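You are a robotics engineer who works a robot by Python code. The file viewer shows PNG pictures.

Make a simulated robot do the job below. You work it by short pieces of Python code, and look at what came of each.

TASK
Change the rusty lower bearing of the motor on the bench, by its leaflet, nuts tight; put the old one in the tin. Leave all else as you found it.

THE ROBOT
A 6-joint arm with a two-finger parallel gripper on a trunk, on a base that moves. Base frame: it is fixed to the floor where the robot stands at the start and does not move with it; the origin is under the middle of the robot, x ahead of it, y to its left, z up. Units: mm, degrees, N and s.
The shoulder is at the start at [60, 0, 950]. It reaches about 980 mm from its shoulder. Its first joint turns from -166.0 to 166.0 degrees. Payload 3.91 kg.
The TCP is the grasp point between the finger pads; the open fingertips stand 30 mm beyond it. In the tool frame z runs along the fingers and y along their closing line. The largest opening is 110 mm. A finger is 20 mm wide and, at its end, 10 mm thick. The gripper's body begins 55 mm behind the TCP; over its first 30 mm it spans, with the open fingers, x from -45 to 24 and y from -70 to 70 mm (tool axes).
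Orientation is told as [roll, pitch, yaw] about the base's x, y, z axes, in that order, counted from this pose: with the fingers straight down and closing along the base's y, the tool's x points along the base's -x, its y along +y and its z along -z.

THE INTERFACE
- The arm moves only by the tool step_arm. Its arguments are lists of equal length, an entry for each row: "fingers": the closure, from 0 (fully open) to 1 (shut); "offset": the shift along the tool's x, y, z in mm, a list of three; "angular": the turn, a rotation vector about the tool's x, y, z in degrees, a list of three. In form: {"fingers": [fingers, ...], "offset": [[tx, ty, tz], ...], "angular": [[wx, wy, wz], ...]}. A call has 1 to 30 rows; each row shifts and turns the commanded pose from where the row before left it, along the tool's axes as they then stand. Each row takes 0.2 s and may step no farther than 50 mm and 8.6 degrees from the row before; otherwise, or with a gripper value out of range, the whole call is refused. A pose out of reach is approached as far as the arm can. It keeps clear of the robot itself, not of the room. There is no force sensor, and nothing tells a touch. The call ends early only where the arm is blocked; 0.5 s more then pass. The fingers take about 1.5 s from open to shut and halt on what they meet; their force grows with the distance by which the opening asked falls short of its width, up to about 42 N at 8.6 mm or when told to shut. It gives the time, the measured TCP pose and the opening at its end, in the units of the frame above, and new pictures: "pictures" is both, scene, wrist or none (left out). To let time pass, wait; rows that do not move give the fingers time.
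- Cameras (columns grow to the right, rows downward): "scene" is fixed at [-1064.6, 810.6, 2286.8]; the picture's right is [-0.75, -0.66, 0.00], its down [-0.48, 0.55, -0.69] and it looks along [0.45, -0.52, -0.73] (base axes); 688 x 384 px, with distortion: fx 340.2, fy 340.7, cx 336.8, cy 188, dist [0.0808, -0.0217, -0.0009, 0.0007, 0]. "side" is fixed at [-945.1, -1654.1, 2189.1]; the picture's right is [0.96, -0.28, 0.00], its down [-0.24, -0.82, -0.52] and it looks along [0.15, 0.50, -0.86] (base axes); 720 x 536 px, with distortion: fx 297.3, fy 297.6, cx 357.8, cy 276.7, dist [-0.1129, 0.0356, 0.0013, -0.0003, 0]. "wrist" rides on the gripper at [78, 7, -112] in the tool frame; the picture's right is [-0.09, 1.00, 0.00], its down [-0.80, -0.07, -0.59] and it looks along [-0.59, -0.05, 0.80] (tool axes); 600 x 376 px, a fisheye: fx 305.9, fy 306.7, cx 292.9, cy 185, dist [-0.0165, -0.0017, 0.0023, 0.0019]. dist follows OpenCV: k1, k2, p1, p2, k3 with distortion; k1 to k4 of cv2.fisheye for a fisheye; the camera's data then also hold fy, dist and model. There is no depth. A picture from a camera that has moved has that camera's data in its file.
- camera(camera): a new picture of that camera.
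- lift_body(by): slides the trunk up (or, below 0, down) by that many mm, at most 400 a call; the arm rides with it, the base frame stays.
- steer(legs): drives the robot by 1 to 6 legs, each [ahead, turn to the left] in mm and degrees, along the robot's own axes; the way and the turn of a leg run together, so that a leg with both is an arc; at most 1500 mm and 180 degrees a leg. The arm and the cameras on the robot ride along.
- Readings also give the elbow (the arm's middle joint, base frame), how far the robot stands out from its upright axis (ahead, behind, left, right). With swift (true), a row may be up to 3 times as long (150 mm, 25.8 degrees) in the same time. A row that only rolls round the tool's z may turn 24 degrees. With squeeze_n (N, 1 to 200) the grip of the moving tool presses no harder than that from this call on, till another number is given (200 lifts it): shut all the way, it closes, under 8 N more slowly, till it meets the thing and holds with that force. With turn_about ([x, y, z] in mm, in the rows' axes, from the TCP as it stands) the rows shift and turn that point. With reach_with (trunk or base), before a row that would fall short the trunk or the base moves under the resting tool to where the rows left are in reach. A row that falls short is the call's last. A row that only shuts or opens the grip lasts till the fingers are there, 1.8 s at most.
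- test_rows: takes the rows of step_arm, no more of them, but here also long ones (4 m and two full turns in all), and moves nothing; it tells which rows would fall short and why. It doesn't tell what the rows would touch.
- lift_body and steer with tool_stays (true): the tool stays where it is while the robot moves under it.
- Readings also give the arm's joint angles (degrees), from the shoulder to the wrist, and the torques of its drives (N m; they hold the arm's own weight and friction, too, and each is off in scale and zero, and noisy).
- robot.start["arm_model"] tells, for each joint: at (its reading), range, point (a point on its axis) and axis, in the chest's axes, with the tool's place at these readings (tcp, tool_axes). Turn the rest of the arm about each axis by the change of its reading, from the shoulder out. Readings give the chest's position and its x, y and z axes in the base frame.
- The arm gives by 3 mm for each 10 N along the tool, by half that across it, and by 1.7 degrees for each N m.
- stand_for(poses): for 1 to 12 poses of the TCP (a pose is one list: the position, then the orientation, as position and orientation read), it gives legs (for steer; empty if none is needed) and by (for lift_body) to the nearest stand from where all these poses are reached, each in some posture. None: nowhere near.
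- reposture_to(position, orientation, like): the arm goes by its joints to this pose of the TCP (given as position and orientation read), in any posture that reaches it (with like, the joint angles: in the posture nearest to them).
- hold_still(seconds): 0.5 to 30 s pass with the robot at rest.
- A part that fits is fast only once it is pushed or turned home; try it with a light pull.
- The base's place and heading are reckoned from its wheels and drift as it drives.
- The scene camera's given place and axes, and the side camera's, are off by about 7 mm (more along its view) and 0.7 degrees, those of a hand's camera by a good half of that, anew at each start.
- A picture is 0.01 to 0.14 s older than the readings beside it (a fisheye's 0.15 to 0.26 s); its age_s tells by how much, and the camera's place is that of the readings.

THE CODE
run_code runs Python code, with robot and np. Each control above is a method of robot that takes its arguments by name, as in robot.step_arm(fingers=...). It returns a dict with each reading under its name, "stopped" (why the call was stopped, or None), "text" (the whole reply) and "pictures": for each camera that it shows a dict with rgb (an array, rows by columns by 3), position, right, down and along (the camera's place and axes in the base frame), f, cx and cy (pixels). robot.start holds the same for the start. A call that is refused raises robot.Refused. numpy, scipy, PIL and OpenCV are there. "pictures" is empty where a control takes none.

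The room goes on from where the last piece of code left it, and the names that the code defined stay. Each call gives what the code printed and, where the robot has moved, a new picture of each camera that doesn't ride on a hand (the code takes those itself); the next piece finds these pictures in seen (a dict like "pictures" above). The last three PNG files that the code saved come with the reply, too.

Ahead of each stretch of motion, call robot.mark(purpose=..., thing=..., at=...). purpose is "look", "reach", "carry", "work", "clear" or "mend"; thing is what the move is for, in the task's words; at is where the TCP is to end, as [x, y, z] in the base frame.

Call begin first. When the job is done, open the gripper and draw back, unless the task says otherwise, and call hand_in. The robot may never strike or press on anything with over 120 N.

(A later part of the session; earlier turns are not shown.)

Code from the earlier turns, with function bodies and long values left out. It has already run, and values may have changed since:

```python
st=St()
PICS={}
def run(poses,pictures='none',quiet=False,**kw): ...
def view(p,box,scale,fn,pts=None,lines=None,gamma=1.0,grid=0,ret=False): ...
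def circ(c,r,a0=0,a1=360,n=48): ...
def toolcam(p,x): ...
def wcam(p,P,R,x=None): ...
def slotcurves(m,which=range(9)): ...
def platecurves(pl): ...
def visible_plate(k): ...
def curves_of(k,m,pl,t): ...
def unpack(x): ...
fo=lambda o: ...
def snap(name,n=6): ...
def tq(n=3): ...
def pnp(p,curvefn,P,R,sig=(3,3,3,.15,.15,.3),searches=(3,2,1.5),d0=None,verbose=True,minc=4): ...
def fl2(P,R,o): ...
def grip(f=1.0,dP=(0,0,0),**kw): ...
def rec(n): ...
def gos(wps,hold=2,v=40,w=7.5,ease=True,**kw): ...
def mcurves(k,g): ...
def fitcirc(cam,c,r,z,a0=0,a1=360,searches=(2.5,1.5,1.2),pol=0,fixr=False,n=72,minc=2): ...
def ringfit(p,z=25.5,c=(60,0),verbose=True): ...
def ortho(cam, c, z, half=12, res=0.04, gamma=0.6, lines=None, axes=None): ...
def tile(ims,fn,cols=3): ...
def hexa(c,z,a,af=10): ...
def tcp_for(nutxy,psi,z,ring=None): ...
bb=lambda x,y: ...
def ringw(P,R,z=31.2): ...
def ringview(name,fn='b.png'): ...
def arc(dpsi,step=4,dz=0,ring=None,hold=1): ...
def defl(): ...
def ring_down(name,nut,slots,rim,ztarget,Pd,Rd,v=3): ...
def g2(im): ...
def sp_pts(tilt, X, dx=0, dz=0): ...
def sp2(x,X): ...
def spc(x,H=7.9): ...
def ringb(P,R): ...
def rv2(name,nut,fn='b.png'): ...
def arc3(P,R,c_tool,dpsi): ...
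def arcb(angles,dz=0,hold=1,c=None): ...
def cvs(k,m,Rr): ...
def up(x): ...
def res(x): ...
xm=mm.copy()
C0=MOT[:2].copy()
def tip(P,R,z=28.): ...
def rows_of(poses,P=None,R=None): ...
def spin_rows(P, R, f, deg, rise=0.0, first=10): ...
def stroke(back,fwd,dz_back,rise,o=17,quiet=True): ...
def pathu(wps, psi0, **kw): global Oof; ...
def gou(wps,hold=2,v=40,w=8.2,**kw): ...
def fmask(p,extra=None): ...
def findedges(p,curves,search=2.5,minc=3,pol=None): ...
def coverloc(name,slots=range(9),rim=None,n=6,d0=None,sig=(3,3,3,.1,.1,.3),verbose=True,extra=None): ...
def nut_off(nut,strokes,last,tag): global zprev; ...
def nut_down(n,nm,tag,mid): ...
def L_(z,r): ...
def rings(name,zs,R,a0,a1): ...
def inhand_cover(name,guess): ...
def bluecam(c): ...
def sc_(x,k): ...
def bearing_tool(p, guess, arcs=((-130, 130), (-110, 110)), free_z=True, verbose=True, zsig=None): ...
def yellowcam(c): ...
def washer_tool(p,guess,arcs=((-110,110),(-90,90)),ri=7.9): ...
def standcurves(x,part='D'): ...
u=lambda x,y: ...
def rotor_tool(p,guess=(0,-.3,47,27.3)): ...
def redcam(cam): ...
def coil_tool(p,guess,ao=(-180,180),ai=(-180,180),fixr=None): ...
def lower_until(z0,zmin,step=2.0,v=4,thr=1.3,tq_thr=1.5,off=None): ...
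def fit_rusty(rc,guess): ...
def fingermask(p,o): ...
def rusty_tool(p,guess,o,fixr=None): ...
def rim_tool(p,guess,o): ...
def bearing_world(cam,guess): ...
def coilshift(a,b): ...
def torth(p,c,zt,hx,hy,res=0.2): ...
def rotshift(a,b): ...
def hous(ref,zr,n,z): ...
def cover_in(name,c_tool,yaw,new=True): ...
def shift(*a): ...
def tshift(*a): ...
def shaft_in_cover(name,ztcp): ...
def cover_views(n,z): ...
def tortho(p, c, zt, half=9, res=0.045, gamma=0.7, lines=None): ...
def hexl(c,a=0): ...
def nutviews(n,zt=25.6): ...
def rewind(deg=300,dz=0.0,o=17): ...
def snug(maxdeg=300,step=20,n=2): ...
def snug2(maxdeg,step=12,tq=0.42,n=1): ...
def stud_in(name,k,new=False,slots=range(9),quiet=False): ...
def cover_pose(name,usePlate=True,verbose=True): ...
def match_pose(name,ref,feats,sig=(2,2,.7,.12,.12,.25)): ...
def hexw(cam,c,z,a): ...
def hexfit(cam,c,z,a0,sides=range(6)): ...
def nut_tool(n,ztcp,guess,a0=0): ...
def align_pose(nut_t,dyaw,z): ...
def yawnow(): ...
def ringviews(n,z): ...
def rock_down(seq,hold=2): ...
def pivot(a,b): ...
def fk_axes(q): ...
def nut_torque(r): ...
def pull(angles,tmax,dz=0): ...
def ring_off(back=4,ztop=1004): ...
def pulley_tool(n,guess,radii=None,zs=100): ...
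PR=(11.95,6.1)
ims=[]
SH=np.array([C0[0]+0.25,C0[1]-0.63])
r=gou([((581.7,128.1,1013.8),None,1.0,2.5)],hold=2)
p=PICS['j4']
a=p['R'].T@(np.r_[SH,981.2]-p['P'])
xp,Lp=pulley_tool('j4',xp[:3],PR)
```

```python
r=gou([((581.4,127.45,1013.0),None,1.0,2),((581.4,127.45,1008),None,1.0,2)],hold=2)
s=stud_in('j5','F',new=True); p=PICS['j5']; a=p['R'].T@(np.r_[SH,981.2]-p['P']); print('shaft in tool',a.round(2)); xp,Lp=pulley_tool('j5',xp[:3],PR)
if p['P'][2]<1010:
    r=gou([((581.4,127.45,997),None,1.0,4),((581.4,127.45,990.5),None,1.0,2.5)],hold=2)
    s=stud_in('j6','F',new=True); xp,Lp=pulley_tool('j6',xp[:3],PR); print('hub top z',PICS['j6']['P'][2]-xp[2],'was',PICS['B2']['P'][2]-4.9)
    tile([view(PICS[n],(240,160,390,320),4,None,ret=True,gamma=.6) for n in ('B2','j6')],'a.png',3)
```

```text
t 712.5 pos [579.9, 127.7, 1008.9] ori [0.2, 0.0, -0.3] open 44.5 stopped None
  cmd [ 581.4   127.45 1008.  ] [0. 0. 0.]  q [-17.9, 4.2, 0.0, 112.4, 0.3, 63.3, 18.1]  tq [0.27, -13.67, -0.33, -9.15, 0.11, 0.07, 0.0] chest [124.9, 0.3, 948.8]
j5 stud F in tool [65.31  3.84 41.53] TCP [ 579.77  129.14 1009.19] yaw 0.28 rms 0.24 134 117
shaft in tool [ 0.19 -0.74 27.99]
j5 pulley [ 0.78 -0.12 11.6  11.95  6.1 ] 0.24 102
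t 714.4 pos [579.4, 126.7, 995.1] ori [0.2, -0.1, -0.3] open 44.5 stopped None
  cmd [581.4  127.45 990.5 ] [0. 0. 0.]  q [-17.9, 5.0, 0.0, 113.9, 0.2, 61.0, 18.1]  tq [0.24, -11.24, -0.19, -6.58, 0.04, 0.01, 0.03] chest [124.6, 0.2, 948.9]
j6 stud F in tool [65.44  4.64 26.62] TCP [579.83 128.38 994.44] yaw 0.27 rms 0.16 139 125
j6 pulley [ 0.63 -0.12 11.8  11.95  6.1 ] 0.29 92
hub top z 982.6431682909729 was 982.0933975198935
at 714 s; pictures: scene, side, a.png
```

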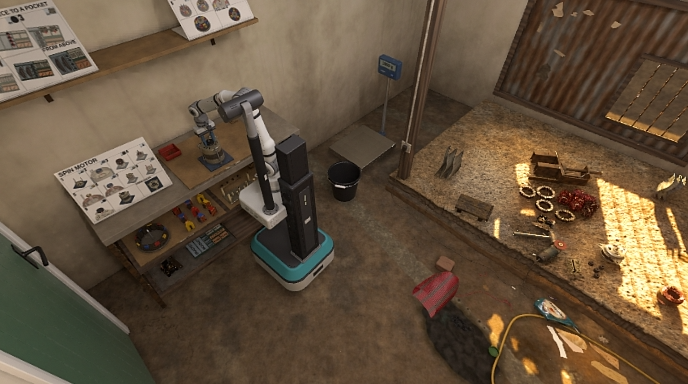

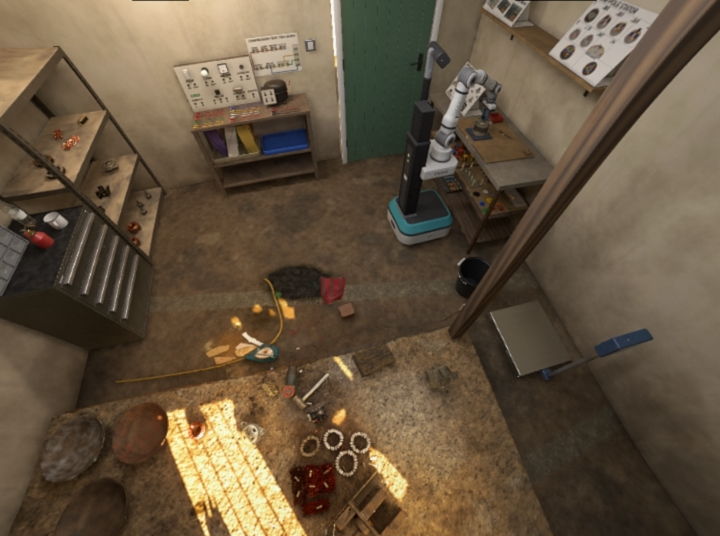

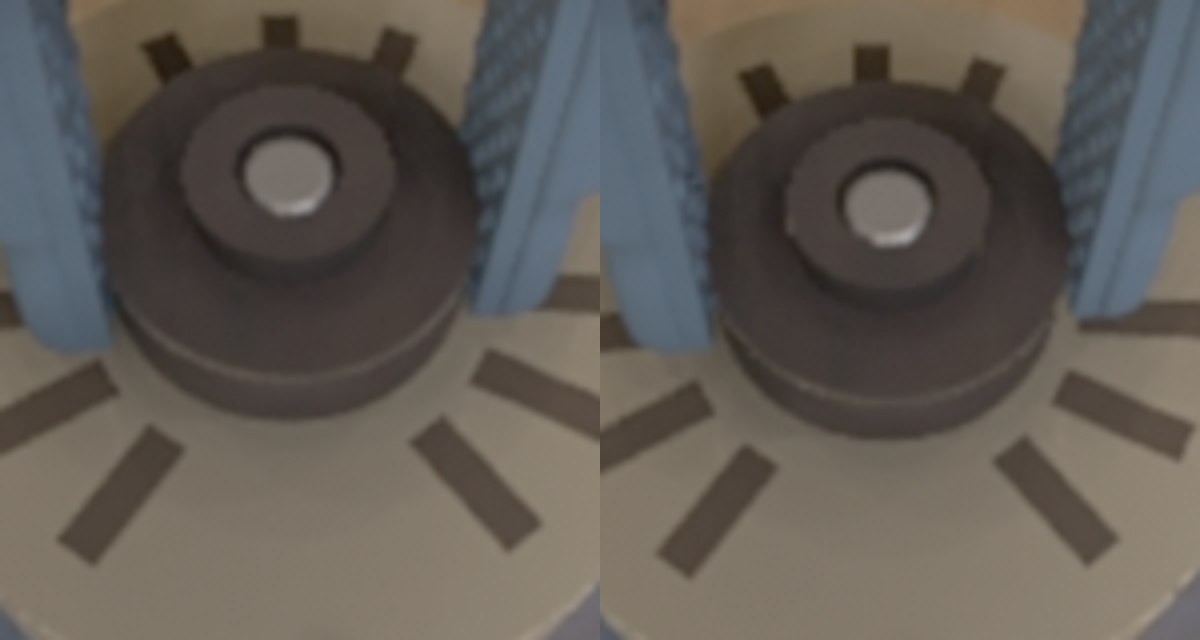

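```python
r=gou([((581.4,127.45,988.3),None,1.0,2)],hold=1); s=stud_in('j7','F',new=True); xp,Lp=pulley_tool('j7',xp[:3],PR); print('hub top z',PICS['j7']['P'][2]-xp[2])
robot.mark(purpose="clear",thing="pulley",at=[560,110,1110])
Pn=np.array([581.4,127.45,993.6])
r=run([(np.array([581.4,127.45,991.5]),st.R.copy(),1.0),(Pn,st.R.copy(),1.0),(Pn,st.R.copy(),fo(62)),(Pn,st.R.copy(),fo(62))],quiet=True)
r=gou([((581.4,127.45,1030),None,fo(85),20),((570,115,1100),None,0.0,30),((560,110,1125),None,0.0,20)],hold=4)
p=snap('k1'); view(p,(0,0,600,376),2.2,'a.png',gamma=.7)
s=stud_in('k1','F'); cover_pose('k1'); view(p,(235,235,385,376),6.5,'b.png',gamma=.7)
```

```text
t 715.3 pos [579.4, 126.9, 995.1] ori [0.2, -0.1, -0.3] open 44.5 stopped None
  cmd [581.4  127.45 988.3 ] [0. 0. 0.]  q [-17.9, 5.1, 0.0, 113.9, 0.1, 60.9, 18.1]  tq [0.11, -7.42, -0.17, -4.5, 0.3, -0.16, 0.0] chest [124.3, 0.1, 949.0]
j7 stud F in tool [65.31  4.34 26.53] TCP [579.68 128.7  994.39] yaw 0.26 rms 0.15 137 124
j7 pulley [ 0.63 -0.12 11.81 11.95  6.1 ] 0.28 92
hub top z 982.5858919694621
t 718.9 pos [557.6, 111.6, 1126.7] ori [0.1, -0.2, -0.3] open 108.7 stopped None
  cmd [ 560.  110. 1125.] [0. 0. 0.]  q [-16.5, -3.0, 0.0, 101.9, 0.1, 80.9, 16.8]  tq [0.41, -10.88, -0.27, -9.22, 0.03, 0.01, 0.06] chest [124.9, 0.3, 948.8]
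k1 stud F in tool [ 44.32  21.31 159.06] TCP [ 558.27  111.42 1126.88] yaw 0.21 rms 0.2 188 161
k1 tilt 0.44 toward 23 centre [-1.36 -0.89  0.18] ears dz {'F': np.float64(0.62), 'L': np.float64(-0.24), 'R': np.float64(0.15)}
at 719 s; pictures: scene, side, a.png, b.png
```

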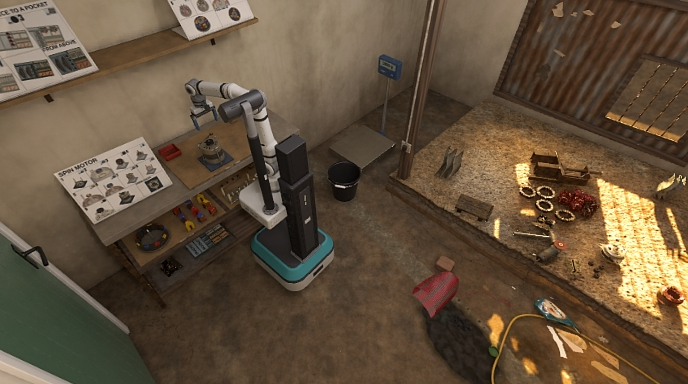

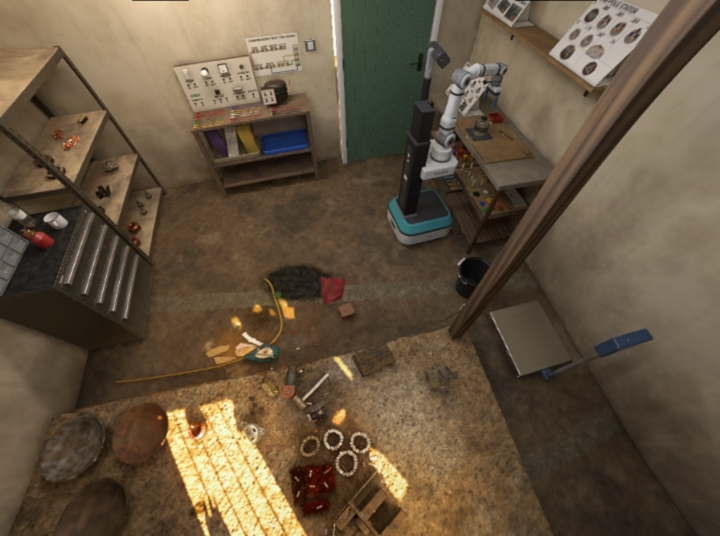

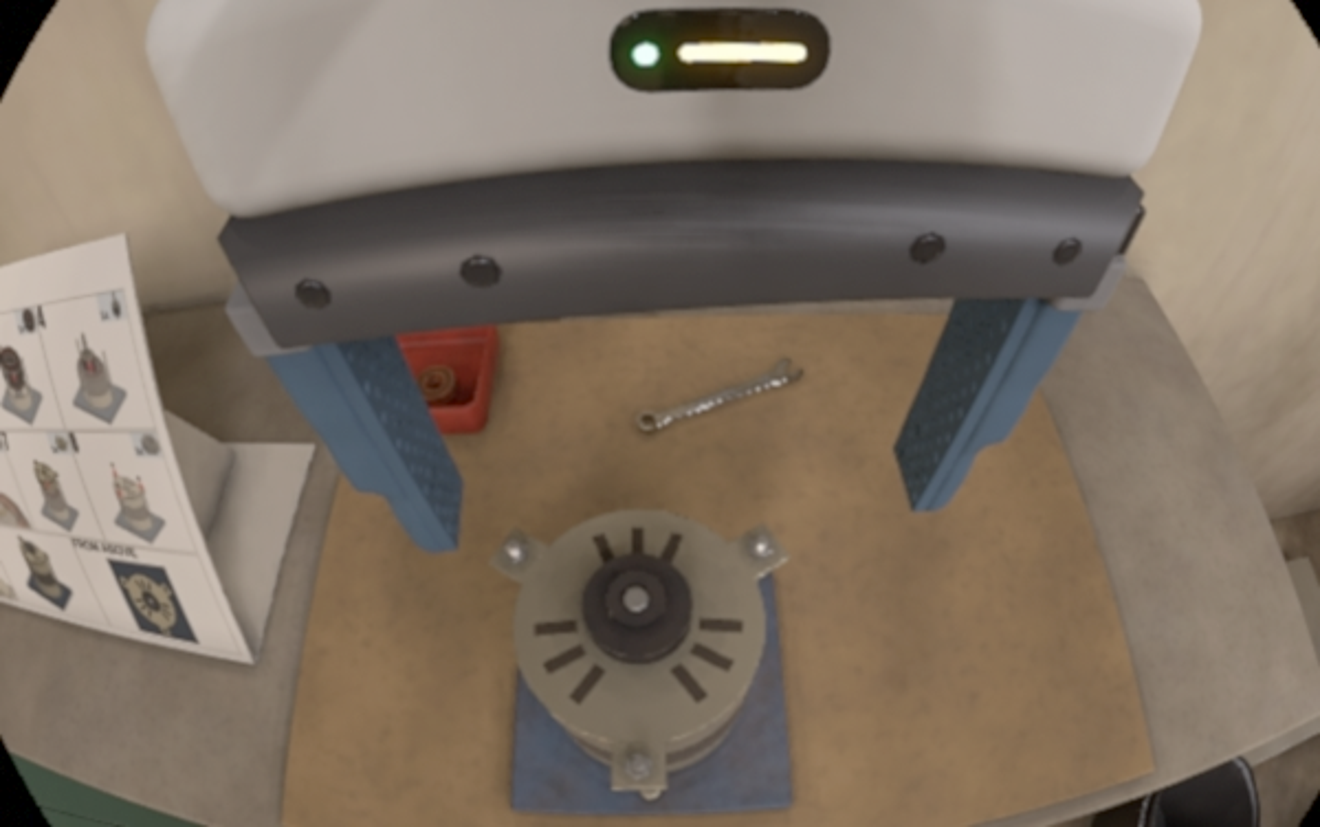

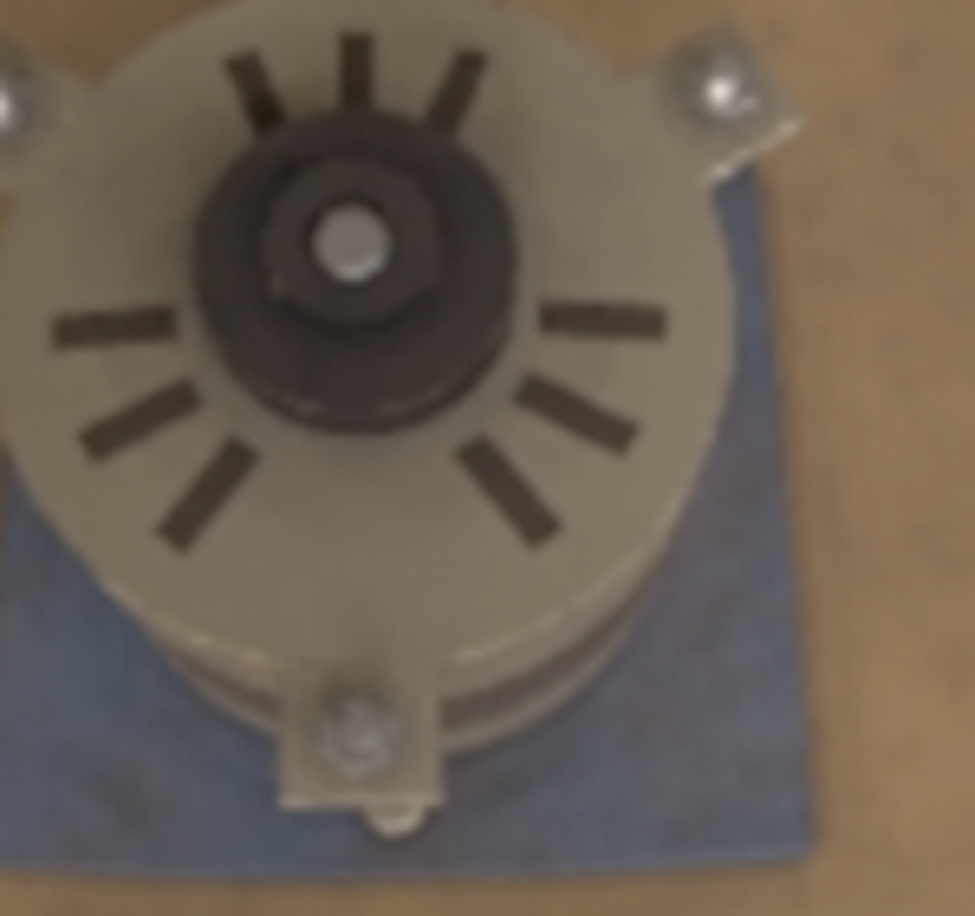

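Request:
hand_in()

```text
Handed in.
```

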